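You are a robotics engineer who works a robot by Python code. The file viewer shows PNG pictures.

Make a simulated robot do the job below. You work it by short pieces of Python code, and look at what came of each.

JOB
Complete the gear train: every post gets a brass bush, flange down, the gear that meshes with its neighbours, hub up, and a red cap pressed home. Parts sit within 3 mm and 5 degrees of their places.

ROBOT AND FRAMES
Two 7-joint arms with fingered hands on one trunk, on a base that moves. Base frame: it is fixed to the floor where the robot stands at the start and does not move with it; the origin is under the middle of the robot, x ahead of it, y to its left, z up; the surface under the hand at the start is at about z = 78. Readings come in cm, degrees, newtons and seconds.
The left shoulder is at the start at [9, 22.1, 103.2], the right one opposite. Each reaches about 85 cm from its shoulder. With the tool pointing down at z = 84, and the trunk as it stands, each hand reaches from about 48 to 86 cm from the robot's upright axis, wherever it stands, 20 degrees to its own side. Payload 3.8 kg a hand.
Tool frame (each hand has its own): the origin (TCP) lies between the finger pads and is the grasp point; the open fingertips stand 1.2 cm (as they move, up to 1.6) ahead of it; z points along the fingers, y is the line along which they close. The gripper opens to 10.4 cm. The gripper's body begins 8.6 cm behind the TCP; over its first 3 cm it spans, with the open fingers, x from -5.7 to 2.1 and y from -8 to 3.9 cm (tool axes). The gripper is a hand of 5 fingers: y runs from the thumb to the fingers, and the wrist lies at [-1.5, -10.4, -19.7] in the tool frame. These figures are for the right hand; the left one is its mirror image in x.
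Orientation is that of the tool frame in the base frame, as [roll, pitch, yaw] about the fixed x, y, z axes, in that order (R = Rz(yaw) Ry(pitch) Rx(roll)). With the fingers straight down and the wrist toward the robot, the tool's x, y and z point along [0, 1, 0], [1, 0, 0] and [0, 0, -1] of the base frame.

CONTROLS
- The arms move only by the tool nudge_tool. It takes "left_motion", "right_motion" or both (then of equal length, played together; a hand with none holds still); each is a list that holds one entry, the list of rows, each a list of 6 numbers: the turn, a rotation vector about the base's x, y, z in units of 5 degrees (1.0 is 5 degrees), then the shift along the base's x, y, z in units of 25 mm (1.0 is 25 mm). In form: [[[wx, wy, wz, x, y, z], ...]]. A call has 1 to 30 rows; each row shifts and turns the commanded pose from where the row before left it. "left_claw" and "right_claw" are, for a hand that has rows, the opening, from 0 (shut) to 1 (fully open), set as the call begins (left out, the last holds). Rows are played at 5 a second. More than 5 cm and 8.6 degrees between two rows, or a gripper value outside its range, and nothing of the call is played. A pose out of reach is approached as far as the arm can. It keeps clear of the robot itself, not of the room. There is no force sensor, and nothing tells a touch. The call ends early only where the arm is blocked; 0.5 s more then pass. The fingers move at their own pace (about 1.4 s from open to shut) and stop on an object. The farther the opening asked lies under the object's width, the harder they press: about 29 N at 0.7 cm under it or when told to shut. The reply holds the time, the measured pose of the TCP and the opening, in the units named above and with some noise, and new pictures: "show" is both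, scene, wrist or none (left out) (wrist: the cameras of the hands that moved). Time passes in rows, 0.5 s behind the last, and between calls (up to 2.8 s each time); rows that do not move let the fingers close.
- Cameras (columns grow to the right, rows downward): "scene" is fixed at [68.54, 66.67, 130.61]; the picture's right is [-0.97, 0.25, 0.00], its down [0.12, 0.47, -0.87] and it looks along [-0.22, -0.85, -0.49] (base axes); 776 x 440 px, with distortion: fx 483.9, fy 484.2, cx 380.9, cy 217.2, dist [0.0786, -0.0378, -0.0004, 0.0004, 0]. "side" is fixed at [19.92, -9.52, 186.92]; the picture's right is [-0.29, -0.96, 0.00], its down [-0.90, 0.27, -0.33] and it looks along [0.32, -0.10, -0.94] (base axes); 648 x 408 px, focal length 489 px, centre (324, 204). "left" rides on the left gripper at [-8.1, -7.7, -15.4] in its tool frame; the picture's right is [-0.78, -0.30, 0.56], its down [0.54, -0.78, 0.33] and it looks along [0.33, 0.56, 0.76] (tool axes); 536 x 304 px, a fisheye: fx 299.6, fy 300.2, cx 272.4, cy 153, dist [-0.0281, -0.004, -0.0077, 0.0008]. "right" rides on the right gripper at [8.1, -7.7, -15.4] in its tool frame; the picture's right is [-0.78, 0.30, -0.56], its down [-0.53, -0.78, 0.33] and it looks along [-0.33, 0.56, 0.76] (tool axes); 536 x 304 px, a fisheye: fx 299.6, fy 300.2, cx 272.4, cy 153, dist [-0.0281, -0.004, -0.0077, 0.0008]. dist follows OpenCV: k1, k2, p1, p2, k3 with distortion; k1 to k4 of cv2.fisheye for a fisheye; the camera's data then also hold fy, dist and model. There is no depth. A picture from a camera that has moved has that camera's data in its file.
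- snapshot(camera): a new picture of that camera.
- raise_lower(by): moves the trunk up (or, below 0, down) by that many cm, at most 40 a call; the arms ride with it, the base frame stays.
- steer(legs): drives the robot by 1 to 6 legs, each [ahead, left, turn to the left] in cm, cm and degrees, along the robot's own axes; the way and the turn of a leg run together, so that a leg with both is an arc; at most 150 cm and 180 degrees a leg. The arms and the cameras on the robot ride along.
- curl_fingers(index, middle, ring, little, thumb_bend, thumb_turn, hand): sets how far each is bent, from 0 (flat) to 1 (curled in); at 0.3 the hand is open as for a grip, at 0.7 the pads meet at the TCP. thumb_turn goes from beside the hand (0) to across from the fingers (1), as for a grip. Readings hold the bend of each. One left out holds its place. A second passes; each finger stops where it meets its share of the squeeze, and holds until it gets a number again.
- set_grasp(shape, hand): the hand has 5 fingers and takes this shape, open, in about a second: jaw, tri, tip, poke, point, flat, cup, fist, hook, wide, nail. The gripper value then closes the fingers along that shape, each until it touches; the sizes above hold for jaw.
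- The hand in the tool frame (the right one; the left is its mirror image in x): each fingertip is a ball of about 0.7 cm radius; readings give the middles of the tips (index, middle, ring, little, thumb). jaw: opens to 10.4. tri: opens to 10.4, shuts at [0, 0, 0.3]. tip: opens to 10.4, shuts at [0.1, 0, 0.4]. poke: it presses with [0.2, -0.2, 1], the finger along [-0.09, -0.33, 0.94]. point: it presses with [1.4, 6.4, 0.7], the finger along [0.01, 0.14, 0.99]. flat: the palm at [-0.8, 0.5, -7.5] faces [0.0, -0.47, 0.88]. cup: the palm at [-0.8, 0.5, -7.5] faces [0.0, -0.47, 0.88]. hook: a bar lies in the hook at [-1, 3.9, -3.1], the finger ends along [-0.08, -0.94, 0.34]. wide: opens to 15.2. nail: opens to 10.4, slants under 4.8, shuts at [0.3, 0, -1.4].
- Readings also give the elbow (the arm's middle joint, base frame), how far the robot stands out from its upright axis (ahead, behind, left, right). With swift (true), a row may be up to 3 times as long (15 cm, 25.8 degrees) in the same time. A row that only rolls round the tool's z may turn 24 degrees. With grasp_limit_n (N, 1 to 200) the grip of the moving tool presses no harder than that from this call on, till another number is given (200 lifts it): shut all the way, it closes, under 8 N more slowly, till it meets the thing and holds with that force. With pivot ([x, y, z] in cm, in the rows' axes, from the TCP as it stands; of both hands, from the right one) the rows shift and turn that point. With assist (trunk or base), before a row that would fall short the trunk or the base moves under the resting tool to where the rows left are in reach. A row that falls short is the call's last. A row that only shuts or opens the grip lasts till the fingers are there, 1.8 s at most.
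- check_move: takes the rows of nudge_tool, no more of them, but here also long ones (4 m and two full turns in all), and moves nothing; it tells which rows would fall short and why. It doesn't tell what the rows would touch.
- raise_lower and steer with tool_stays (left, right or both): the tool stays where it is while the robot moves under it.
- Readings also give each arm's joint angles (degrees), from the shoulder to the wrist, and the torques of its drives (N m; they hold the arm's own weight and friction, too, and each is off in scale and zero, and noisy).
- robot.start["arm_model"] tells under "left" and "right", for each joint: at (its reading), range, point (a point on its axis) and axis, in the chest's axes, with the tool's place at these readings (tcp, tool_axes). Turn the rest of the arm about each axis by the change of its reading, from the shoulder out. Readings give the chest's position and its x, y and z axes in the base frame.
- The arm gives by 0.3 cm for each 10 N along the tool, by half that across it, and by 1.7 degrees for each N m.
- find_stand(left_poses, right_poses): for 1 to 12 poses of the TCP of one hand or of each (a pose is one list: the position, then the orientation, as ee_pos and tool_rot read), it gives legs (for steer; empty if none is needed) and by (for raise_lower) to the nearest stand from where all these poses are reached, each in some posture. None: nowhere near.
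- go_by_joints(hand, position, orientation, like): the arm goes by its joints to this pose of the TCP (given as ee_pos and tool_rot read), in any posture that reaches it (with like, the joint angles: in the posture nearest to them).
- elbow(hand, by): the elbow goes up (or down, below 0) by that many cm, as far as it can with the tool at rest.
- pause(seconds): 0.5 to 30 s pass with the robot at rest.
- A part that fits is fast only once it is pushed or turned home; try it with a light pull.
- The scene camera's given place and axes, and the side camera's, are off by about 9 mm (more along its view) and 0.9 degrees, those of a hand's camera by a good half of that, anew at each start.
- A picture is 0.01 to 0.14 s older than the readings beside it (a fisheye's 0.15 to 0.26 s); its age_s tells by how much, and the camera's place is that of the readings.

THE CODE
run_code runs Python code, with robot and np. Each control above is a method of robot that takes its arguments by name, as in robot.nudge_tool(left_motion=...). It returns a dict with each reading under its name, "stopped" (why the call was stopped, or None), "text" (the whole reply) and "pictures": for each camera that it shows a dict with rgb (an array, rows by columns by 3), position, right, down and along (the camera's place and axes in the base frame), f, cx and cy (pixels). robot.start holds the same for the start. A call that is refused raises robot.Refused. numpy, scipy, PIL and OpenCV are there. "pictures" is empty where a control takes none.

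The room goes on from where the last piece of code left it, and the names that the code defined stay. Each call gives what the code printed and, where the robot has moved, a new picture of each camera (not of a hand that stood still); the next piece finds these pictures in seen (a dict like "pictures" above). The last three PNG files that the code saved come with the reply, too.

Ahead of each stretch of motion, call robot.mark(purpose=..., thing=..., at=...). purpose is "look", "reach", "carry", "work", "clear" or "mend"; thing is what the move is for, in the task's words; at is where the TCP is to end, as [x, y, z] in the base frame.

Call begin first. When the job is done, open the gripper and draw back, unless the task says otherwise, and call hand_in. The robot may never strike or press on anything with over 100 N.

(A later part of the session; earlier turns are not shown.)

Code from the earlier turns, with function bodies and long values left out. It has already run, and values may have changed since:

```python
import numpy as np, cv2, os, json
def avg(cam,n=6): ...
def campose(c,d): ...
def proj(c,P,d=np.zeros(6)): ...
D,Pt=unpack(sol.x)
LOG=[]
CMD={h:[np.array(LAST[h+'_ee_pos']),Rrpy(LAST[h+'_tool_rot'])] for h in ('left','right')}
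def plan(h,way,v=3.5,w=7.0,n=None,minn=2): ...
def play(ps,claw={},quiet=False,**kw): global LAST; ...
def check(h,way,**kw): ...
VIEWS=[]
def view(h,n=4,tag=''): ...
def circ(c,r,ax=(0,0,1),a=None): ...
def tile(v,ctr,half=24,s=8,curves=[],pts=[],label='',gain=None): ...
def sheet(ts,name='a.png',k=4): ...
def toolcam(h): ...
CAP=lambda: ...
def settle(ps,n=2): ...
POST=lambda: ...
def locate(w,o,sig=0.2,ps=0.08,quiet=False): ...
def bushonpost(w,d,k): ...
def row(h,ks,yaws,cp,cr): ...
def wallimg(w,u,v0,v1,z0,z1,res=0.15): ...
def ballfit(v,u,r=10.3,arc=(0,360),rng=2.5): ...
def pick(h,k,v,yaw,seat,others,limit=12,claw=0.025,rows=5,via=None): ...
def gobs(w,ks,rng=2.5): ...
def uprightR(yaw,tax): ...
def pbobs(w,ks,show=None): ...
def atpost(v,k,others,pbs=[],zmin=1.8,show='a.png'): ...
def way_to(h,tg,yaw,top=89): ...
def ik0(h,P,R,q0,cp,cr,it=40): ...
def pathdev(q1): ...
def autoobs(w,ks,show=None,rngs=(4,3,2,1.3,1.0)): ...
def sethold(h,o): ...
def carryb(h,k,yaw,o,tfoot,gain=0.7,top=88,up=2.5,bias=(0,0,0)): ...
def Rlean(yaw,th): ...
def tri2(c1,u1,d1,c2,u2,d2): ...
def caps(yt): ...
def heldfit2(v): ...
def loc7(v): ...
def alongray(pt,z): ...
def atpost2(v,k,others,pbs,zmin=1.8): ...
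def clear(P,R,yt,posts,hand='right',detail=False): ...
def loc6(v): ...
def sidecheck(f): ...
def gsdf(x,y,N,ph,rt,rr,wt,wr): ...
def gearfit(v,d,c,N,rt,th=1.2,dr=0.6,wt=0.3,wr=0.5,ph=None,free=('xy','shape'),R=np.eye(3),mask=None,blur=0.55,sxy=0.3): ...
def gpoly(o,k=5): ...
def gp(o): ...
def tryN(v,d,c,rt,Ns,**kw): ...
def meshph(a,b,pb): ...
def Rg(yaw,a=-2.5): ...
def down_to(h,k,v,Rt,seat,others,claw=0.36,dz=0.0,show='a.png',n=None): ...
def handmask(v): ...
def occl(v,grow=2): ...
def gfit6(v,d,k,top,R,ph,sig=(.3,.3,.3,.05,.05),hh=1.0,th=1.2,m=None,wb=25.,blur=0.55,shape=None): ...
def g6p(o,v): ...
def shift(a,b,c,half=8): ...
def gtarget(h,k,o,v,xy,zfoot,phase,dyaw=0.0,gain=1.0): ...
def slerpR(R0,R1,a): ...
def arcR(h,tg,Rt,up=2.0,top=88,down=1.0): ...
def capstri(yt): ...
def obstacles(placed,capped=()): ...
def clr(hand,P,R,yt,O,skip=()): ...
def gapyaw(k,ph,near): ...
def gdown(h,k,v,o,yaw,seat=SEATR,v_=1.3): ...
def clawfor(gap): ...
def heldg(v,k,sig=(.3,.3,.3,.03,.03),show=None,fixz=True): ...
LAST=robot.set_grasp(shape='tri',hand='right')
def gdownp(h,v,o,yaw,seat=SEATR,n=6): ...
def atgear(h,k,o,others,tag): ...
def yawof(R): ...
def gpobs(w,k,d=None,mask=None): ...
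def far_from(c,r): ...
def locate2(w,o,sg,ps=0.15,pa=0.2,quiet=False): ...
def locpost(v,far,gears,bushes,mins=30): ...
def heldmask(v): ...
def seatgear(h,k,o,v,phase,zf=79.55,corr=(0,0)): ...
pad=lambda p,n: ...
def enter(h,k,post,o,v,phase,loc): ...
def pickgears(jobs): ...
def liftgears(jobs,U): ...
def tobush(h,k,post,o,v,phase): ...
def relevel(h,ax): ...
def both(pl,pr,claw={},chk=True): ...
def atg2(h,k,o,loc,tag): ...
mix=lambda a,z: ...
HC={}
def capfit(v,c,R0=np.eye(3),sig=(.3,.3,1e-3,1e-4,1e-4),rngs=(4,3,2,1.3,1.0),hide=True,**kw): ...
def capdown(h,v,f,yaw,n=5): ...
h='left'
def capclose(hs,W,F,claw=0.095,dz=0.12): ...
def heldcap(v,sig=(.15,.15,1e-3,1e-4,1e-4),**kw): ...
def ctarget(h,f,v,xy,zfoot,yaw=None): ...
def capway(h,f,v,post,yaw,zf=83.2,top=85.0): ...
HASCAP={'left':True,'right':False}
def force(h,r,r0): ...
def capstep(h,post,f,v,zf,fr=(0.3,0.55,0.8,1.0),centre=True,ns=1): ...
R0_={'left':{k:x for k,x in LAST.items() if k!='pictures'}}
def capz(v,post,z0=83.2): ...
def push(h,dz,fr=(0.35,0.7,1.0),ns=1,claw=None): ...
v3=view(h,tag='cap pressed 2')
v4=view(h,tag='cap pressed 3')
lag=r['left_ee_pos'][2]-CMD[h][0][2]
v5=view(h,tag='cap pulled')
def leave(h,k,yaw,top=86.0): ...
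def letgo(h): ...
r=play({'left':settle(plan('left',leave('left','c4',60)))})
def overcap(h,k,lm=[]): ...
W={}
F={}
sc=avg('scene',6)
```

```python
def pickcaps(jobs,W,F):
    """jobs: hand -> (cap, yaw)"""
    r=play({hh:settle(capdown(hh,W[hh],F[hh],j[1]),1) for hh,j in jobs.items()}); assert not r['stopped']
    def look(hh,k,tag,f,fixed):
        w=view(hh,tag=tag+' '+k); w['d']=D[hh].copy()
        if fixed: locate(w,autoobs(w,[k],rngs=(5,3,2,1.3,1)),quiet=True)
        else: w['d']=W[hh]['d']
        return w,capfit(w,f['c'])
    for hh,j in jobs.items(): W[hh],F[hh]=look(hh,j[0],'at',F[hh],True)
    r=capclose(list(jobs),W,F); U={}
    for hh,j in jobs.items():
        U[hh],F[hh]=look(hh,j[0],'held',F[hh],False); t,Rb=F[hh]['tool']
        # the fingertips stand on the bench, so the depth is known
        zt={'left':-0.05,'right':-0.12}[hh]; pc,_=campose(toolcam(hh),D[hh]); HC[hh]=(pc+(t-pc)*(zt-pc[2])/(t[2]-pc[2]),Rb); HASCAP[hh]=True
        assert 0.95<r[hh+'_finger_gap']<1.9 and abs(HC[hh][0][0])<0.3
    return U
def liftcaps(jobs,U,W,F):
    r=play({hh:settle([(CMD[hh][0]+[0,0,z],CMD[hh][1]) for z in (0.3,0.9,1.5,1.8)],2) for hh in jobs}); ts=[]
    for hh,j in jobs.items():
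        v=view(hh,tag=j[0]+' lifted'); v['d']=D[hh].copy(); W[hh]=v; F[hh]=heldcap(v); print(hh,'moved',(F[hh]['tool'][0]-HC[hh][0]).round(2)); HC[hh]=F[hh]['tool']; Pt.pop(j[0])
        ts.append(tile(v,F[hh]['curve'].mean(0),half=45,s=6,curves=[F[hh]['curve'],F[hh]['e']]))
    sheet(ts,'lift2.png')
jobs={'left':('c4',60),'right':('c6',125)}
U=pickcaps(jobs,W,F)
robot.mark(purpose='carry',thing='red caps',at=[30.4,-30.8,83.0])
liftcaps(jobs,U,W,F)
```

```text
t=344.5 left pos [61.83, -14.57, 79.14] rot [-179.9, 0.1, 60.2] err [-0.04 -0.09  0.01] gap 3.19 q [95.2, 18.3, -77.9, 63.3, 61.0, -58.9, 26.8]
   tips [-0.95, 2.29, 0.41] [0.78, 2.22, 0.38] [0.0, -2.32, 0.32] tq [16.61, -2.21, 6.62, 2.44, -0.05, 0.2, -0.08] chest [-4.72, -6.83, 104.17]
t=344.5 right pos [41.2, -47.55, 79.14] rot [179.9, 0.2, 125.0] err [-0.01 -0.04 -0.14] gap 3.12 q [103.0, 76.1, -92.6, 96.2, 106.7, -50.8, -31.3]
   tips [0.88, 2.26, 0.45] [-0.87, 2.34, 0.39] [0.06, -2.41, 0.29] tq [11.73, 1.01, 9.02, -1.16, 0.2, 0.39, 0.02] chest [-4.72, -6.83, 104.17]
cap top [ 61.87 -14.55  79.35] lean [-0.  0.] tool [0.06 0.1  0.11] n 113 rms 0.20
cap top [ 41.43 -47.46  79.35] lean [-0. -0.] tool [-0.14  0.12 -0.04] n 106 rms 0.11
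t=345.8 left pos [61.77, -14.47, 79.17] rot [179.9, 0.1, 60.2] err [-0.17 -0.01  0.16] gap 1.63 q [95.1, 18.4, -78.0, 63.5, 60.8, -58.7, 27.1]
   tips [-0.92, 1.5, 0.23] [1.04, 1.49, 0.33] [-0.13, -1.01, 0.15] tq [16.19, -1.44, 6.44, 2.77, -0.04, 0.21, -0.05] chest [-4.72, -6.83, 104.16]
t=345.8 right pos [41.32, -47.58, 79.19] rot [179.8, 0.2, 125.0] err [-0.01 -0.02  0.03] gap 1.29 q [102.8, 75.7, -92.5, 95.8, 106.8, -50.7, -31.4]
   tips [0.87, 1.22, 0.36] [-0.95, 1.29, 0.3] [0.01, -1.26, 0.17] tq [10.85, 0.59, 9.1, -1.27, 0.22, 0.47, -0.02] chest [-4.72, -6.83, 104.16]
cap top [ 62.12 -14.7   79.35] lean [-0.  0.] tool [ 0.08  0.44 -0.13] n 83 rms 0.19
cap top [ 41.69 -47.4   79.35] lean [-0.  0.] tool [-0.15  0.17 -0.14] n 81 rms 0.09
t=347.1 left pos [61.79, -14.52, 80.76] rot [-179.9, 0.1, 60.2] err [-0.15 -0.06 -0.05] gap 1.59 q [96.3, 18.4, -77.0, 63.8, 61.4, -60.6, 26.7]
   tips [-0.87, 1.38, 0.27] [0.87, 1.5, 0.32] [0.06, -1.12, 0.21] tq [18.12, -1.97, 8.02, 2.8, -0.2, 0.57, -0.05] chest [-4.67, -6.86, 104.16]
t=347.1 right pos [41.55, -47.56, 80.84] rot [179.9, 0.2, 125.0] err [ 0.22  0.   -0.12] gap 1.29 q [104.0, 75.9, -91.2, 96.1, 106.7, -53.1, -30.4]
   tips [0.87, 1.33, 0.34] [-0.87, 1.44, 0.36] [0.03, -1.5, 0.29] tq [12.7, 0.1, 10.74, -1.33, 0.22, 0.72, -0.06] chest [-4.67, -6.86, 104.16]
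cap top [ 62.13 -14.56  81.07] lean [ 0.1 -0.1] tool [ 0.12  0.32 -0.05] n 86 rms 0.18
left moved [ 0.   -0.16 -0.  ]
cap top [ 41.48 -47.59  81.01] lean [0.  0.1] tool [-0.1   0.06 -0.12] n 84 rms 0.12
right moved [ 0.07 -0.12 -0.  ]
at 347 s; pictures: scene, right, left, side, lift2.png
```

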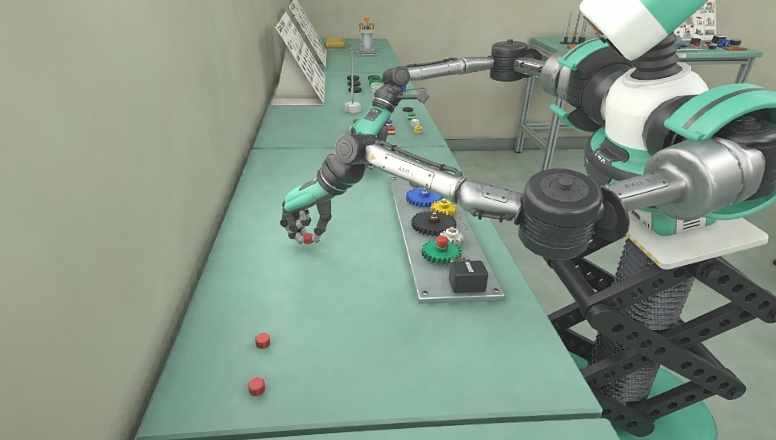

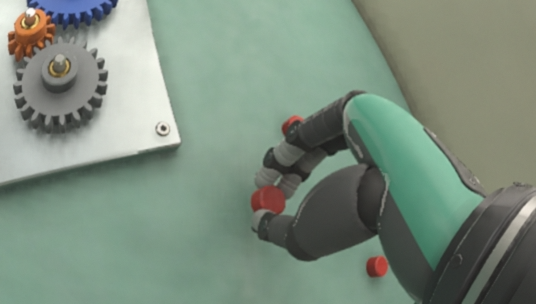

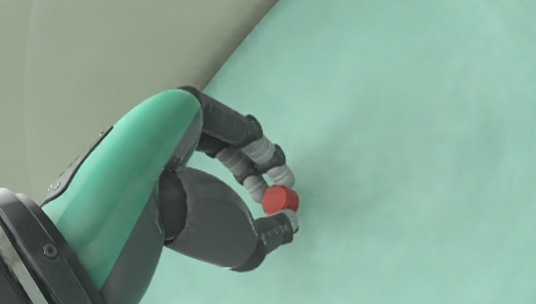

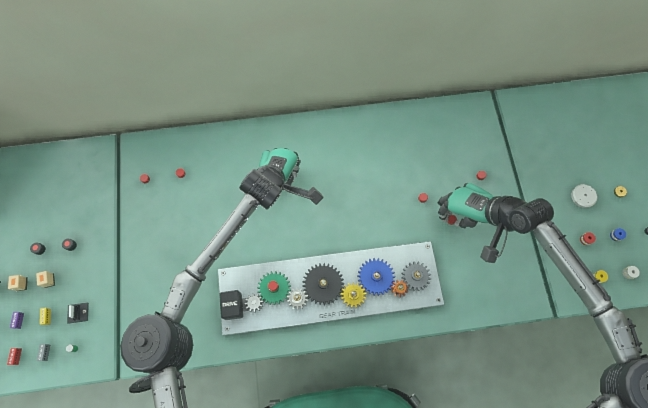

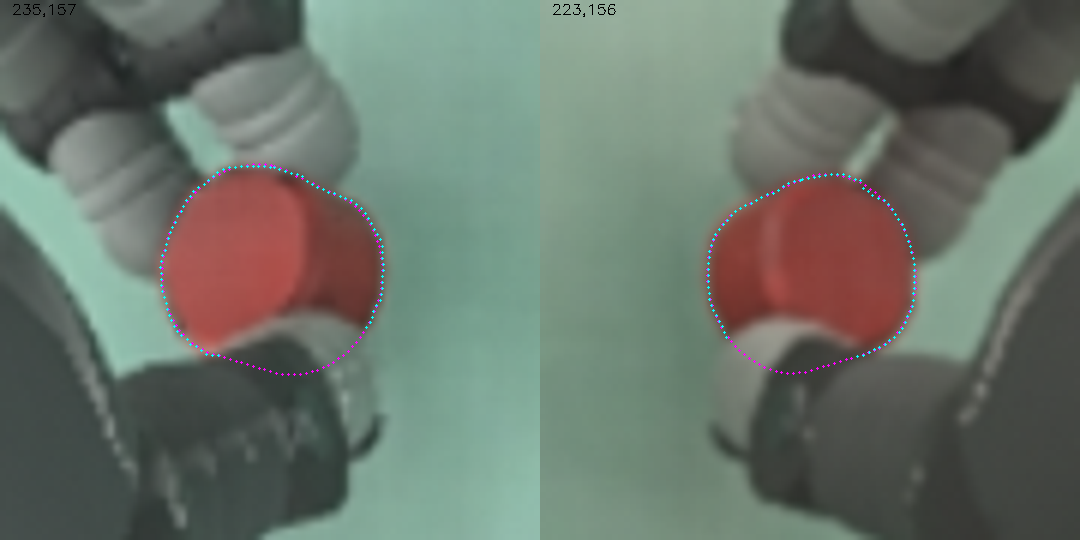

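```python
def capway(h,f,v,post,yaw,zf=83.2,top=85.3):
    tg,Rt=ctarget(h,f,v,Pt[post],zf,yaw); p0,R0=CMD[h]; L=np.linalg.norm(tg[:2]-p0[:2]); mix=lambda a,z:(np.r_[p0[:2]*(1-a)+tg[:2]*a,z],slerpR(R0,Rt,a))
    a1=max(0.08,1-18/L)
    return [mix(a1,p0[2]+0.9),mix(max(a1+0.2,1-10/L),top-0.3),mix(1-2.2/L,top-0.2),(tg,Rt)]
for hh in ('left','right'): heldcap(W[hh],sig=(.15,.15,1e-3,.08,.08))
h='right'; way=capway(h,F[h],W[h],'p6',130); txt=check(h,way+[(way[-1][0]-[0,0,2.8],None)],v=2.4); print(txt[:100])
r=play({h:settle(plan(h,way,v=2.4,w=5))})
def atcap(h,post,loc,name):
    v=view(h,tag='cap over '+post); G=locpost(v,*loc); f=heldcap(v); print('moved',(f['tool'][0]-HC[h][0]).round(2),'off',(f['c']-Pt[post]).round(2)); heldcap(v,sig=(.15,.15,1e-3,.08,.08))
    sheet([tile(v,f['curve'].mean(0),half=60,s=7,curves=[f['curve'],proj(v,circ(np.r_[Pt[post][:2],81.85],0.69),v['d']),proj(v,circ(np.r_[Pt[post][:2],81.8],1.18),v['d'])])],name)
    return v,f
loc=([],['p4','p5','p6'],[])
v,f=atcap(h,'p6',loc,'d1.png')
```

```text
cap top [ 62.13 -14.54  81.07] lean [-0.2  1.6] tool [ 0.13  0.31 -0.05] n 86 rms 0.19
cap top [ 41.48 -47.59  81.01] lean [0.5 0.1] tool [-0.1   0.06 -0.12] n 84 rms 0.11
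every row is in reach
right fingertips at the last pose, as now bent (base frame): [[30.8, -29.1, 81
t=350.2 right pos [30.21, -30.81, 84.28] rot [-179.9, 0.3, 130.1] err [-0.04 -0.08 -0.1 ] gap 1.34 q [105.0, 83.9, -86.6, 135.3, 89.4, -54.5, 2.7]
   tips [0.92, 1.23, 0.35] [-0.89, 1.41, 0.33] [0.03, -1.5, 0.29] tq [9.29, 0.9, 8.61, -1.61, 0.0, 0.88, 0.0] chest [-4.67, -6.85, 104.16]
view shift [ 0.14 -0.01  0.01] [-0.    0.07  0.11] {'G4': [0.3, -0.1], 'G5': [-0.2, 0.2], 'G6': [-0.0, -0.1]}
p4 N 17 c [ 31.97 -20.64  80.8 ] ph 4.7 rt 2.74 rr 2.15 wt 0.27 wr 0.40 cost 6.94 n 2296
p5 N 26 c [ 34.31 -26.74  80.8 ] ph 1.9 rt 4.09 rr 3.50 wt 0.27 wr 0.40 cost 6.21 n 2234
p6 N 11 c [ 30.35 -30.73  80.8 ] ph 0.1 rt 1.84 rr 1.25 wt 0.27 wr 0.40 cost 6.77 n 1081
cap top [ 30.34 -30.82  84.47] lean [0.1 0.2] tool [-0.09  0.08 -0.12] n 64 rms 0.11
moved [0.   0.02 0.  ] off [-0.06 -0.07  1.71]
cap top [ 30.34 -30.83  84.47] lean [ 0.1 -0.8] tool [-0.1   0.07 -0.12] n 64 rms 0.11
at 350 s; pictures: scene, right, side, d1.png
```

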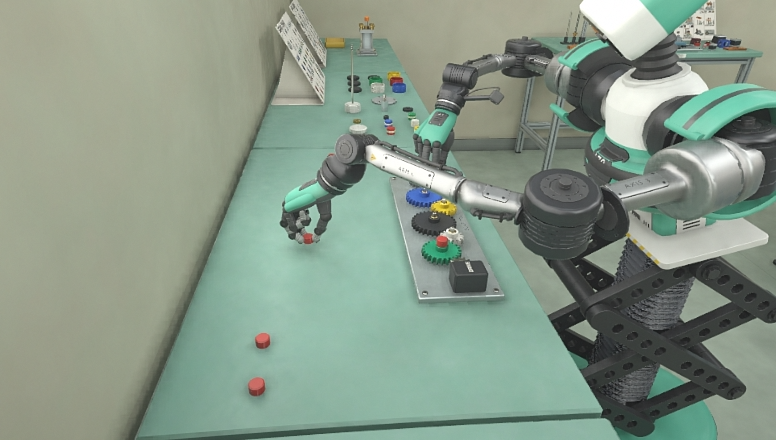

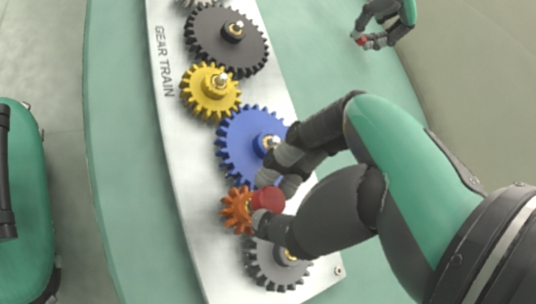

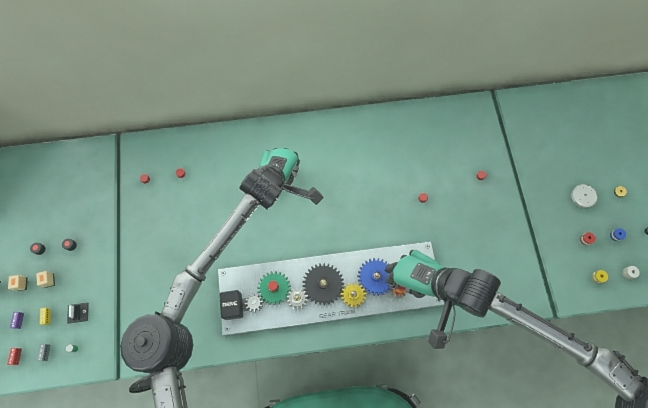

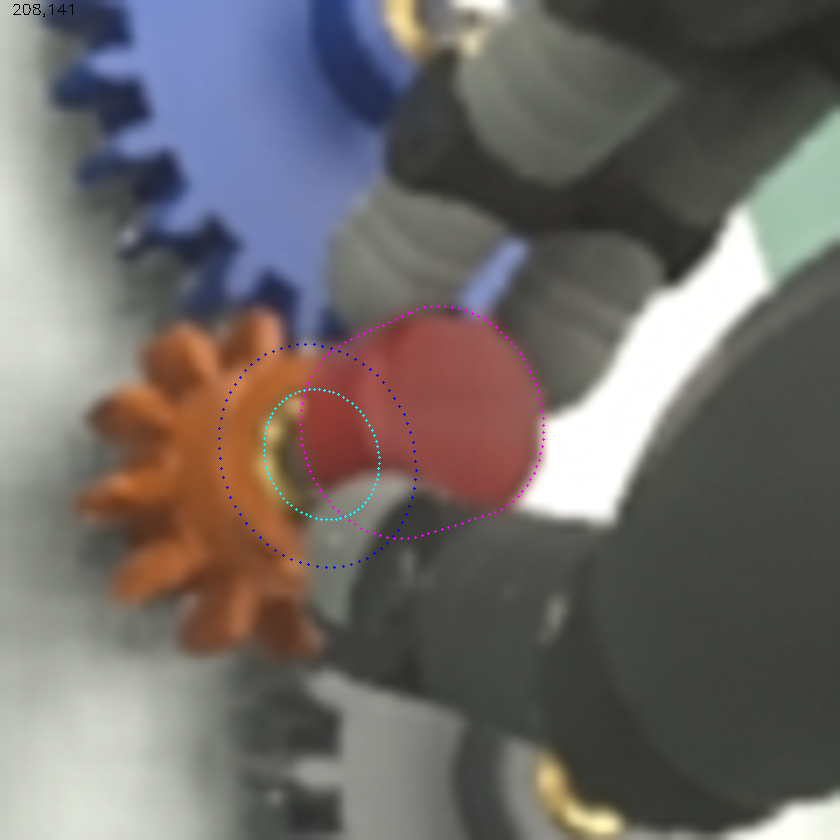

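```python
def setcap(h,post,v,f,loc,name):
    R0_[h]={k:x for k,x in LAST.items() if k!='pictures'}
    assert np.linalg.norm((f['c']-Pt[post])[:2])<0.45
    r=capstep(h,post,f,v,82.35,fr=(0.12,0.36,0.6,0.82,1.0)); Fz=force(h,r,R0_[h]); print('F',Fz.round(1))
    v1=view(h,tag='cap on '+post); locpost(v1,*loc); f1=capz(v1,post,83.6); ts=[tile(v1,f1['curve'].mean(0),half=45,s=6,curves=[f1['curve']])]
    if Fz[2]>3.2 or not 83.35<f1['c'][2]<83.85 or r['stopped']:
        sheet(ts,name); print('NOT ENTERED'); return False
    zc=CMD[h][0][2]-(f1['c'][2]-83.23)   # command at which the cap is down
    robot.mark(purpose='work',thing='red cap',at=[*Pt[post][:2].round(1),82.7])
    r=push(h,CMD[h][0][2]-(zc-1.6),fr=(0.18,0.4,0.62,0.84,1.0)); Fp=force(h,r,R0_[h])[2]
    v2=view(h,tag='cap pressed '+post); locpost(v2,*loc); f2=capz(v2,post); ts.append(tile(v2,f2['curve'].mean(0),half=45,s=6,curves=[f2['curve']]))
    if r['stopped'] or Fp<16 or abs(f2['c'][2]-83.22)>0.15:
        sheet(ts,name); print('CHECK PRESS'); return False
    r=push(h,CMD[h][0][2]-(zc+0.22),fr=(0.35,0.7,0.9,1.0)); Fq=force(h,r,R0_[h])[2]
    v3=view(h,tag='cap pulled '+post); locpost(v3,*loc); f3=capz(v3,post); ts.append(tile(v3,f3['curve'].mean(0),half=45,s=6,curves=[f3['curve']]))
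    sheet(ts,name); ok=Fq<-3 and abs(f3['c'][2]-f2['c'][2])<0.12; print('HOLDS' if ok else 'CHECK PULL',round(Fp,1),round(Fq,1),f2['c'][2].round(2),f3['c'][2].round(2)); return ok
ok=setcap(h,'p6',v,f,loc,'d2.png')
```

```text
shift [ 0.06  0.07 -0.89]
t=351.8 right pos [30.49, -30.71, 83.68] rot [179.8, 0.3, 130.1] err [ 0.18 -0.05  0.19] gap 1.35 q [104.1, 83.3, -87.0, 135.1, 88.1, -53.6, 3.1]
   tips [0.92, 1.23, 0.35] [-0.8, 1.4, 0.31] [-0.1, -1.51, 0.34] tq [7.16, 0.09, 6.33, -1.44, -0.05, 0.36, -0.08] chest [-4.73, -6.84, 104.16]
F [-0.8 -1.   6.9]
view shift [ 0.03  0.04 -0.05] [-0.01 -0.01  0.12] {'G4': [0.1, -0.1], 'G5': [-0.1, 0.5], 'G6': [-0.1, -0.2]}
p4 N 17 c [ 32.02 -20.65  80.8 ] ph 4.6 rt 2.74 rr 2.15 wt 0.27 wr 0.40 cost 6.96 n 2422
p5 N 26 c [ 34.36 -26.72  80.8 ] ph 2.0 rt 4.09 rr 3.50 wt 0.27 wr 0.40 cost 6.30 n 2332
p6 N 11 c [ 30.4  -30.77  80.8 ] ph 30.7 rt 1.84 rr 1.25 wt 0.27 wr 0.40 cost 6.69 n 1139
cap on p6 [ 30.4  -30.71  84.05] tool [-0.04 -0.11 -0.42] n 58 0.25
NOT ENTERED
at 352 s; pictures: scene, right, side, d2.png
```

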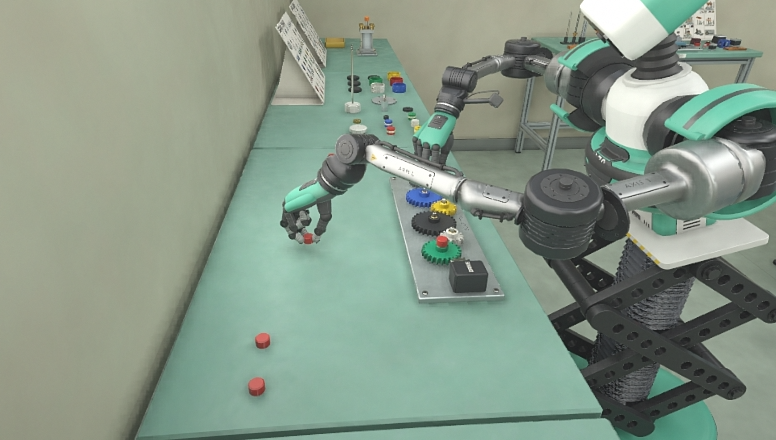

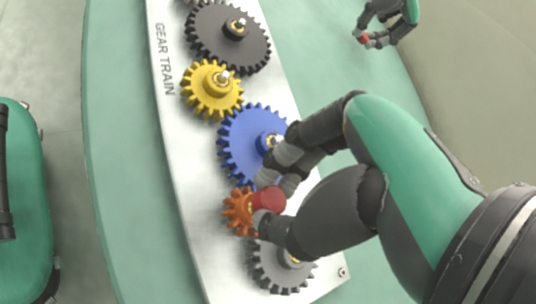

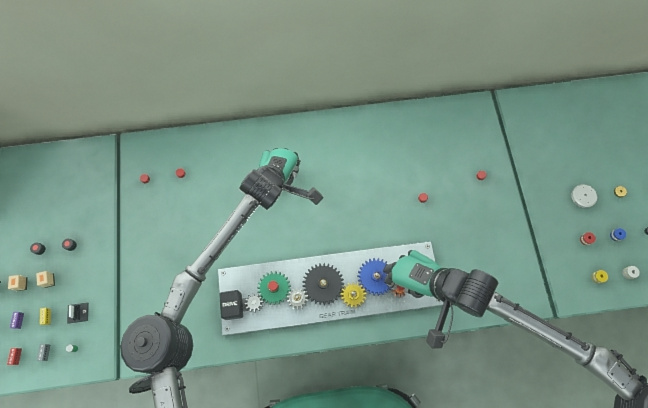

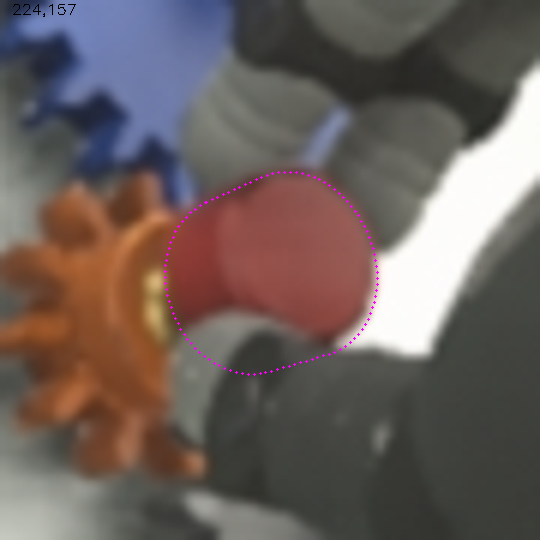

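```python
v1=view(h,n=8,tag='cap stuck p6'); locpost(v1,[],['p4','p5','p6','p7'],[])
f=heldcap(v1); f_=heldcap(v1,sig=(.15,.15,1e-3,.08,.08)); f__=heldcap(v1,sig=(.15,.15,.2,1e-3,1e-3)); print(Pt['p6'])
sheet([tile(x_,[262,203],half=45,s=9,curves=[c_['curve'],proj(x_,circ(np.r_[Pt['p6'][:2],81.89],0.69),x_['d']),proj(x_,circ(np.r_[Pt['p6'][:2],81.8],1.18),x_['d'])]) for x_,c_ in ((v,heldcap(v)),(v1,f))],'d3.png')
```

```text
view shift [ 0.03  0.04 -0.04] [-0.01 -0.01  0.06] {'G4': [0.2, -0.1], 'G5': [-0.1, 0.5], 'G6': [-0.2, -0.2], 'G7': [0.2, -0.0]}
p4 N 17 c [ 32.02 -20.65  80.8 ] ph 4.7 rt 2.74 rr 2.15 wt 0.27 wr 0.40 cost 6.93 n 2419
p5 N 26 c [ 34.36 -26.72  80.8 ] ph 2.1 rt 4.09 rr 3.50 wt 0.27 wr 0.40 cost 6.27 n 2332
p6 N 11 c [ 30.41 -30.77  80.8 ] ph 30.6 rt 1.84 rr 1.25 wt 0.27 wr 0.40 cost 6.66 n 1146
p7 N 20 c [ 31.88 -35.2   80.8 ] ph 6.8 rt 3.19 rr 2.60 wt 0.27 wr 0.40 cost 5.86 n 2050
cap top [ 30.65 -30.67  83.77] lean [0.  0.2] tool [-0.16  0.11 -0.12] n 64 rms 0.10
cap top [ 30.63 -30.66  83.77] lean [-0.9  0.8] tool [-0.15  0.1  -0.12] n 63 rms 0.10
cap top [ 30.6  -30.67  83.82] lean [0.  0.2] tool [-0.13  0.07 -0.17] n 63 rms 0.10
[ 30.39 -30.75  82.76]
cap top [ 30.34 -30.82  84.47] lean [0.1 0.2] tool [-0.09  0.08 -0.12] n 64 rms 0.11
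at 352 s; pictures: d3.png
```

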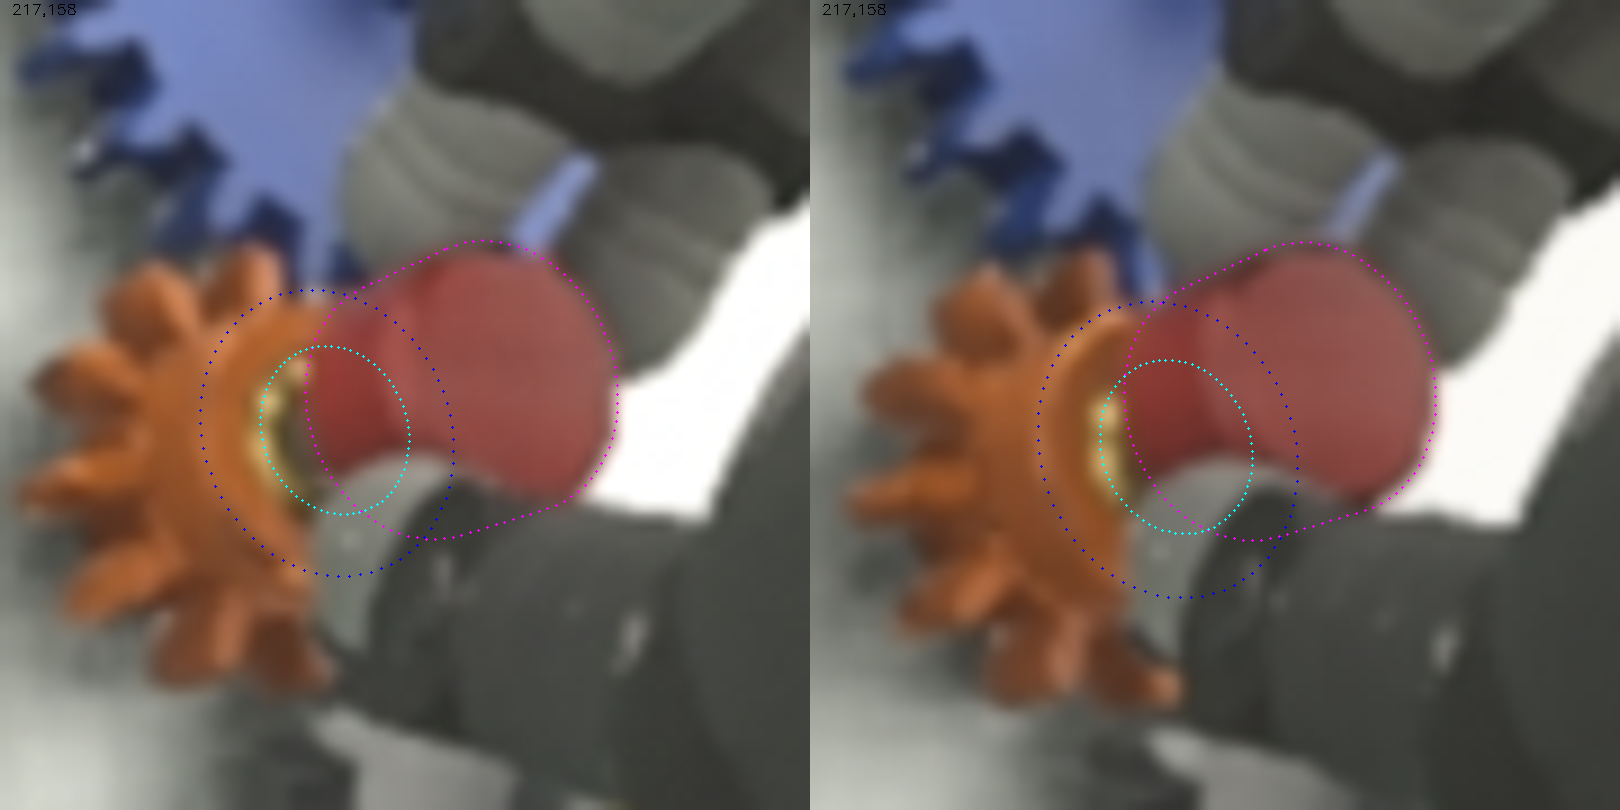

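```python
robot.mark(purpose='mend',thing='red cap',at=[30.2,-30.7,83.4])
p,R=CMD[h]
r=play({h:settle([(p+[0,0,0.3],R),(p+[-0.08,-0.03,0.55],R),(p+[-0.13,-0.05,0.6],R)],2)}); print('F',force(h,r,R0_[h]).round(1))
loc=([],['p4','p5','p6','p7'],[])
v,f=atcap(h,'p6',loc,'d4.png')
```

```text
t=352.9 right pos [30.22, -30.6, 83.86] rot [180.0, 0.2, 130.2] err [ 0.04  0.11 -0.23] gap 1.36 q [104.3, 83.7, -86.5, 135.6, 88.6, -54.1, 3.2]
   tips [0.92, 1.23, 0.35] [-0.98, 1.35, 0.34] [-0.1, -1.51, 0.34] tq [8.74, 0.42, 8.73, -1.43, 0.01, 0.81, -0.04] chest [-4.7, -6.81, 104.1]
F [ 0.1 -0.2  0.4]
view shift [-0.08 -0.    0.02] [-0.04 -0.04  0.03] {'G4': [0.1, -0.2], 'G5': [-0.1, 0.3], 'G6': [-0.2, -0.1], 'G7': [0.2, 0.1]}
p4 N 17 c [ 32.03 -20.65  80.8 ] ph 4.6 rt 2.74 rr 2.15 wt 0.27 wr 0.40 cost 6.96 n 2366
p5 N 26 c [ 34.36 -26.73  80.8 ] ph 1.9 rt 4.09 rr 3.50 wt 0.27 wr 0.40 cost 6.33 n 2251
p6 N 11 c [ 30.42 -30.76  80.8 ] ph 31.6 rt 1.84 rr 1.25 wt 0.27 wr 0.40 cost 6.71 n 1099
p7 N 20 c [ 31.89 -35.19  80.8 ] ph 6.5 rt 3.19 rr 2.60 wt 0.27 wr 0.40 cost 5.97 n 1958
cap top [ 30.41 -30.61  84.04] lean [0.2 0.2] tool [-0.12  0.09 -0.12] n 63 rms 0.18
moved [-0.03  0.03  0.  ] off [0.01 0.15 1.28]
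cap top [ 30.4  -30.61  84.04] lean [-0.5  0.2] tool [-0.12  0.08 -0.12] n 63 rms 0.15
at 353 s; pictures: scene, side, d4.png
```

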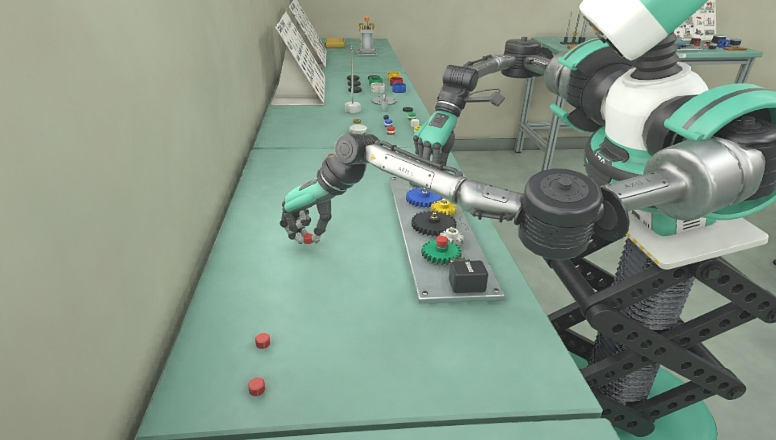

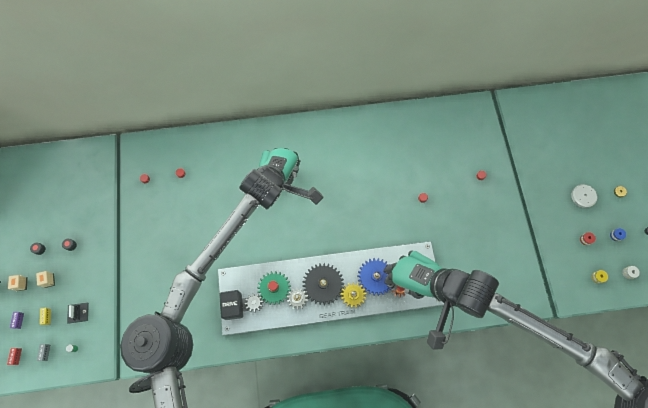

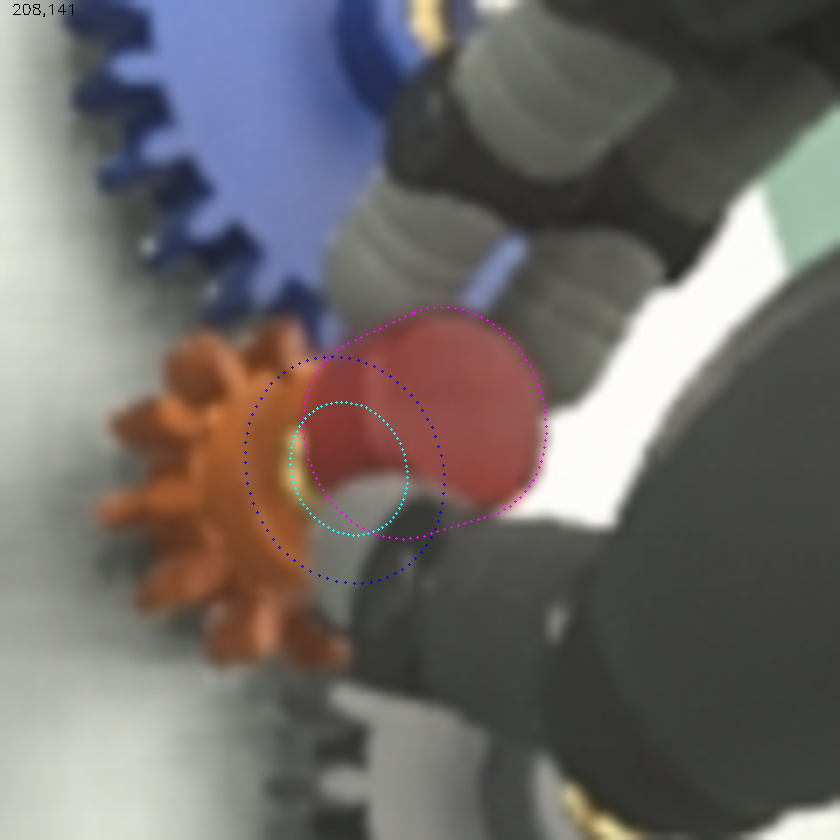

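```python
import inspect
h='right'
robot.mark(purpose='carry',thing='red cap',at=[30.2,-30.9,83.6])
p,R=CMD[h]
r=play({h:settle([(p+[-0.05,-0.15,0.0],R)],2)}); print(force(h,r,R0_[h]).round(1))
v,f=atcap(h,'p6',loc,'cap6_c.png')
```

```text
t=353.6 right pos [30.17, -30.76, 84.12] rot [180.0, 0.2, 130.2] err [0.04 0.1  0.03] gap 1.36 q [104.4, 83.9, -86.4, 135.5, 88.9, -54.2, 2.9]
   tips [0.92, 1.23, 0.35] [-0.98, 1.35, 0.34] [-0.1, -1.51, 0.34] tq [9.26, 0.82, 8.74, -1.43, -0.02, 0.8, -0.01] chest [-4.71, -6.81, 104.11]
[ 0.4  0.3 -0.4]
view shift [0.09 0.01 0.02] [0.01 0.05 0.1 ] {'G4': [0.3, -0.2], 'G5': [-0.2, 0.4], 'G6': [-0.2, -0.0], 'G7': [0.1, -0.1]}
p4 N 17 c [ 31.98 -20.66  80.8 ] ph 4.8 rt 2.74 rr 2.15 wt 0.27 wr 0.40 cost 6.90 n 2337
p5 N 26 c [ 34.33 -26.73  80.8 ] ph 2.2 rt 4.09 rr 3.50 wt 0.27 wr 0.40 cost 6.14 n 2248
p6 N 11 c [ 30.39 -30.75  80.8 ] ph 32.1 rt 1.84 rr 1.25 wt 0.27 wr 0.40 cost 6.78 n 1101
p7 N 20 c [ 31.86 -35.2   80.8 ] ph 6.8 rt 3.19 rr 2.60 wt 0.27 wr 0.40 cost 5.92 n 1928
cap top [ 30.38 -30.77  84.12] lean [0.  0.1] tool [-0.12  0.09 -0.12] n 58 rms 0.18
moved [-0.03  0.03  0.  ] off [-0.02 -0.01  1.36]
cap top [ 30.38 -30.77  84.12] lean [-0.3 -0.4] tool [-0.13  0.09 -0.12] n 60 rms 0.11
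at 354 s; pictures: scene, side, cap6_c.png
```

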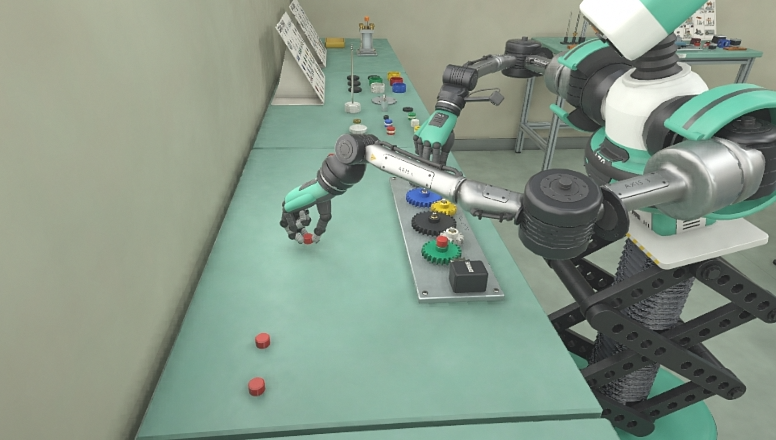

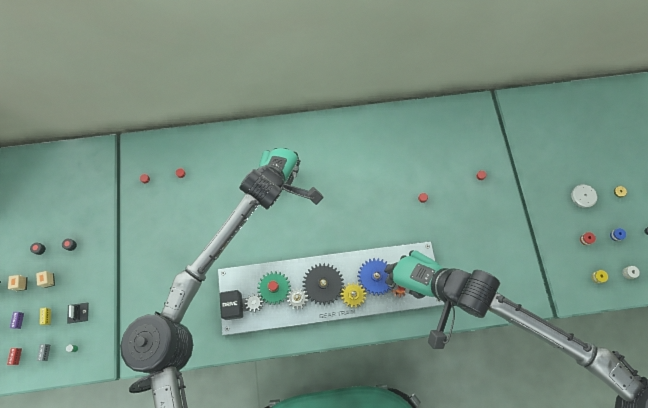

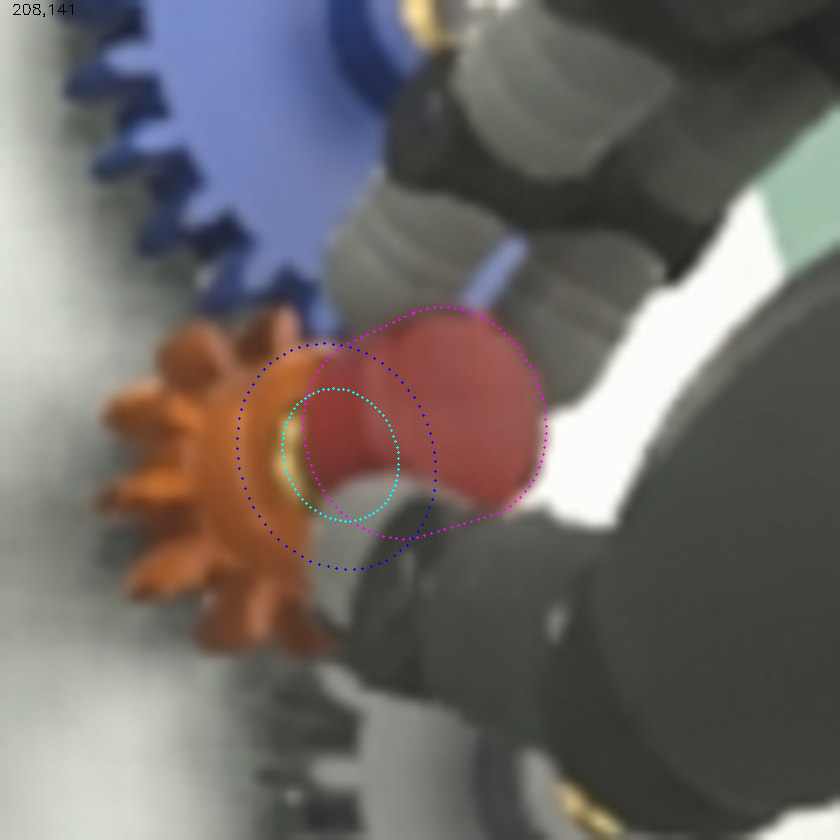

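```python
ok=setcap('right','p6',v,f,loc,'cap6_d.png')
```

```text
shift [ 0.02  0.02 -0.54]
t=355.1 right pos [30.25, -30.8, 83.47] rot [180.0, 0.2, 130.2] err [ 0.1   0.04 -0.08] gap 1.36 q [103.6, 83.9, -86.9, 135.5, 88.1, -53.4, 2.8]
   tips [0.92, 1.23, 0.35] [-0.98, 1.35, 0.34] [-0.1, -1.51, 0.34] tq [8.52, 0.18, 8.77, -1.5, -0.02, 0.87, -0.02] chest [-4.71, -6.8, 104.11]
F [-0.9 -0.8  1.2]
view shift [-0.02  0.04 -0.02] [-0.   -0.01  0.11] {'G4': [0.2, -0.2], 'G5': [-0.1, 0.5], 'G6': [-0.4, -0.1], 'G7': [0.2, -0.1]}
p4 N 17 c [ 32.01 -20.66  80.8 ] ph 4.5 rt 2.74 rr 2.15 wt 0.27 wr 0.40 cost 6.92 n 2393
p5 N 26 c [ 34.36 -26.72  80.8 ] ph 2.2 rt 4.09 rr 3.50 wt 0.27 wr 0.40 cost 6.22 n 2282
p6 N 11 c [ 30.43 -30.77  80.8 ] ph 32.0 rt 1.84 rr 1.25 wt 0.27 wr 0.40 cost 6.66 n 1091
p7 N 20 c [ 31.88 -35.21  80.8 ] ph 6.8 rt 3.19 rr 2.60 wt 0.27 wr 0.40 cost 6.11 n 1915
cap on p6 [ 30.39 -30.77  83.57] tool [-0.13  0.11 -0.11] n 57 0.12
t=356.8 right pos [30.24, -30.62, 82.67] rot [179.3, 0.6, 130.3] err [0.09 0.22 1.05] gap 1.42 q [102.0, 83.9, -87.4, 135.6, 85.9, -51.4, 3.0]
   tips [0.82, 0.96, 0.26] [-0.99, 1.19, 0.15] [0.01, -1.44, 0.3] tq [0.51, 0.36, -0.37, -1.38, -0.13, -1.42, -0.11] chest [-4.89, -6.76, 104.29]
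F [-1.8 -2.5 26.6]
view shift [ 0.09 -0.03 -0.06] [-0.08  0.05  0.06] {'G4': [0.3, -0.1], 'G5': [-0.1, 0.6], 'G6': [-0.5, -0.2], 'G7': [0.3, -0.0]}
p4 N 17 c [ 32.01 -20.64  80.8 ] ph 4.6 rt 2.74 rr 2.15 wt 0.27 wr 0.40 cost 6.92 n 2544
p5 N 26 c [ 34.36 -26.71  80.8 ] ph 2.1 rt 4.09 rr 3.50 wt 0.27 wr 0.40 cost 6.10 n 2336
p6 N 11 c [ 30.43 -30.78  80.8 ] ph 31.9 rt 1.84 rr 1.25 wt 0.27 wr 0.40 cost 6.51 n 982
p7 N 20 c [ 31.85 -35.18  80.8 ] ph 7.0 rt 3.19 rr 2.60 wt 0.27 wr 0.40 cost 5.92 n 2025
cap on p6 [ 30.4  -30.74  83.19] tool [-0.22 -0.03 -0.64] n 63 0.2
t=358.3 right pos [30.26, -30.83, 83.35] rot [179.9, 0.2, 130.1] err [ 0.11  0.01 -0.09] gap 1.34 q [102.7, 83.9, -86.1, 135.5, 87.8, -53.3, 2.9]
   tips [0.91, 1.17, 0.44] [-0.9, 1.25, 0.31] [0.01, -1.44, 0.3] tq [8.62, 0.41, 8.55, -1.34, -0.02, 0.74, 0.03] chest [-4.68, -6.77, 104.31]
F [-0.2 -0.5  1.2]
view shift [ 0.06 -0.02  0.01] [-0.03  0.04  0.02] {'G4': [0.1, -0.1], 'G5': [-0.1, 0.6], 'G6': [-0.2, -0.2], 'G7': [0.2, -0.0]}
p4 N 17 c [ 32.01 -20.65  80.8 ] ph 4.5 rt 2.74 rr 2.15 wt 0.27 wr 0.40 cost 7.00 n 2410
p5 N 26 c [ 34.34 -26.71  80.8 ] ph 2.1 rt 4.09 rr 3.50 wt 0.27 wr 0.40 cost 6.21 n 2279
p6 N 11 c [ 30.39 -30.77  80.8 ] ph 31.7 rt 1.84 rr 1.25 wt 0.27 wr 0.40 cost 6.80 n 1071
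p7 N 20 c [ 31.86 -35.19  80.8 ] ph 6.9 rt 3.19 rr 2.60 wt 0.27 wr 0.40 cost 5.99 n 1959
cap on p6 [ 30.4  -30.76  83.7 ] tool [-0.13  0.07 -0.31] n 59 0.11
CHECK PULL 26.6 1.2 83.19 83.7
at 358 s; pictures: scene, right, side, cap6_d.png
```

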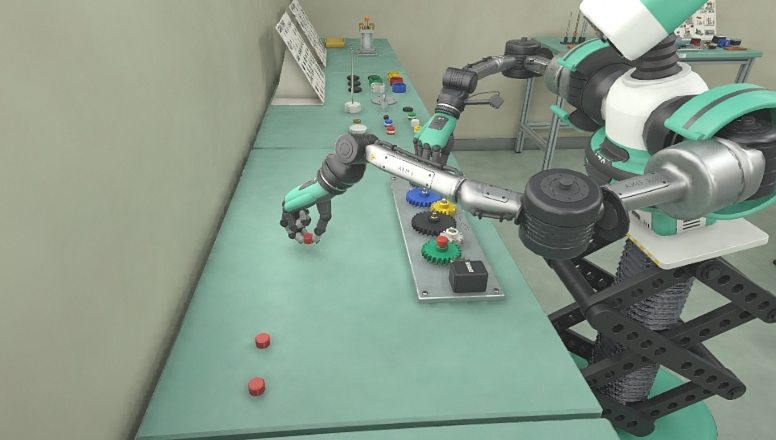

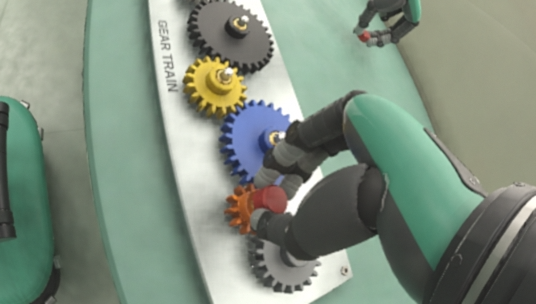

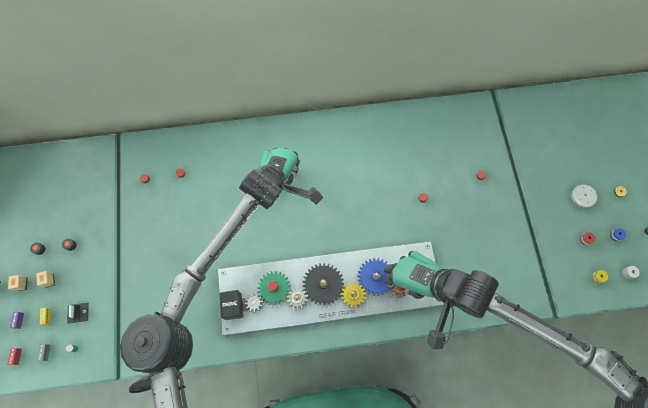

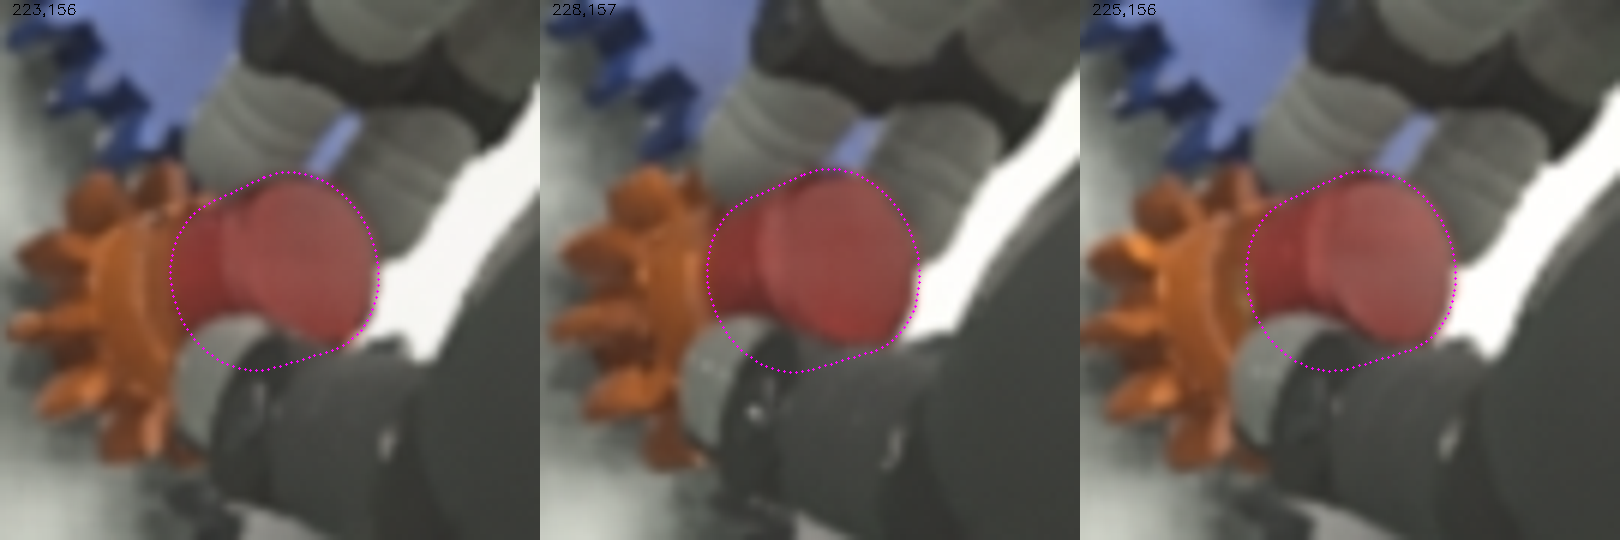

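```python
for w in VIEWS:
    if 'p1' in w['tag'] and 'cap' in w['tag']:
        print(w['tag'],w['time'],w['cmd'][0].round(2),np.round(w['ee'][0],2),w['tips'][[0,1,4]].round(2).tolist())
        if 'd' in w and 'over' not in w['tag']:
            try: capz(w,'p1')
            except Exception as e: print(e)
ts_=[w['time'] for w in VIEWS if 'p1' in w['tag'] and 'cap' in w['tag']]
L1=[(r,c) for r,c in LOG if ts_[0]-0.1<=r['time']<=ts_[-1]+3]
for r,c in L1:
    print(r['time'],c['left'][0].round(2),r['left_ee_pos'],r['left_finger_gap'],force('left',r,L1[0][0]).round(1))
print([k for k in LAST.keys()])
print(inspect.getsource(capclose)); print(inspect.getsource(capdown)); print(CAP)
```

```text
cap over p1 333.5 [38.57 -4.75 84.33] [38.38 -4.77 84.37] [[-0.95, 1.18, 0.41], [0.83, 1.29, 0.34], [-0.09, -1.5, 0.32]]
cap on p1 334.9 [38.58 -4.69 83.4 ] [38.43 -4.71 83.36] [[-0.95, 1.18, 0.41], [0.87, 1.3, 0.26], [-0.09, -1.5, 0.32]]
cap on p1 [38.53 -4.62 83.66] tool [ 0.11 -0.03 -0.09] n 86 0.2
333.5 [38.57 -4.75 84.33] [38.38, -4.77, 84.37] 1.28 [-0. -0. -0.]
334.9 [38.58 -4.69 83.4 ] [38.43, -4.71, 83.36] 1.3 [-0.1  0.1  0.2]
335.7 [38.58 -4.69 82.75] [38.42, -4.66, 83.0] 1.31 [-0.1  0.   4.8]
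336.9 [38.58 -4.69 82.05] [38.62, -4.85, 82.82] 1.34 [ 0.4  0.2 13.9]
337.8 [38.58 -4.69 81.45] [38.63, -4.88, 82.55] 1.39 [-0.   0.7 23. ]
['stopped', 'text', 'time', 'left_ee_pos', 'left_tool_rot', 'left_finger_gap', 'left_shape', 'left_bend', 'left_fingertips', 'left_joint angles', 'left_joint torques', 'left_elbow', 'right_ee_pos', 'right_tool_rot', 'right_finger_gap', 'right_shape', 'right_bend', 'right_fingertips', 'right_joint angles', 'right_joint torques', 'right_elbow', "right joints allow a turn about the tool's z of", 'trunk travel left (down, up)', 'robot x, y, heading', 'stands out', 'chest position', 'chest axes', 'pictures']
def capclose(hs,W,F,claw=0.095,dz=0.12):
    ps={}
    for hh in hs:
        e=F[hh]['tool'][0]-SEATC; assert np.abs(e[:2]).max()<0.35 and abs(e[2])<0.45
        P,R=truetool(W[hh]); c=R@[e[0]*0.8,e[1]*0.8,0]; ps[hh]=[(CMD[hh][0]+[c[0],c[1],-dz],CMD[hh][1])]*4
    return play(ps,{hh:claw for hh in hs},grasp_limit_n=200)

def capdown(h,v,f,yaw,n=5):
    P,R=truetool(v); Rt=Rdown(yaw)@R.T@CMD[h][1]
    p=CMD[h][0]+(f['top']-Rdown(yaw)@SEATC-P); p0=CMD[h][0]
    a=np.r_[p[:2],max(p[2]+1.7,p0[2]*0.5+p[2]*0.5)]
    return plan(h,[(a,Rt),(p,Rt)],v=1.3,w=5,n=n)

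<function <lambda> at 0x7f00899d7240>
at 358 s; pictures: none, as the robot has not moved
```

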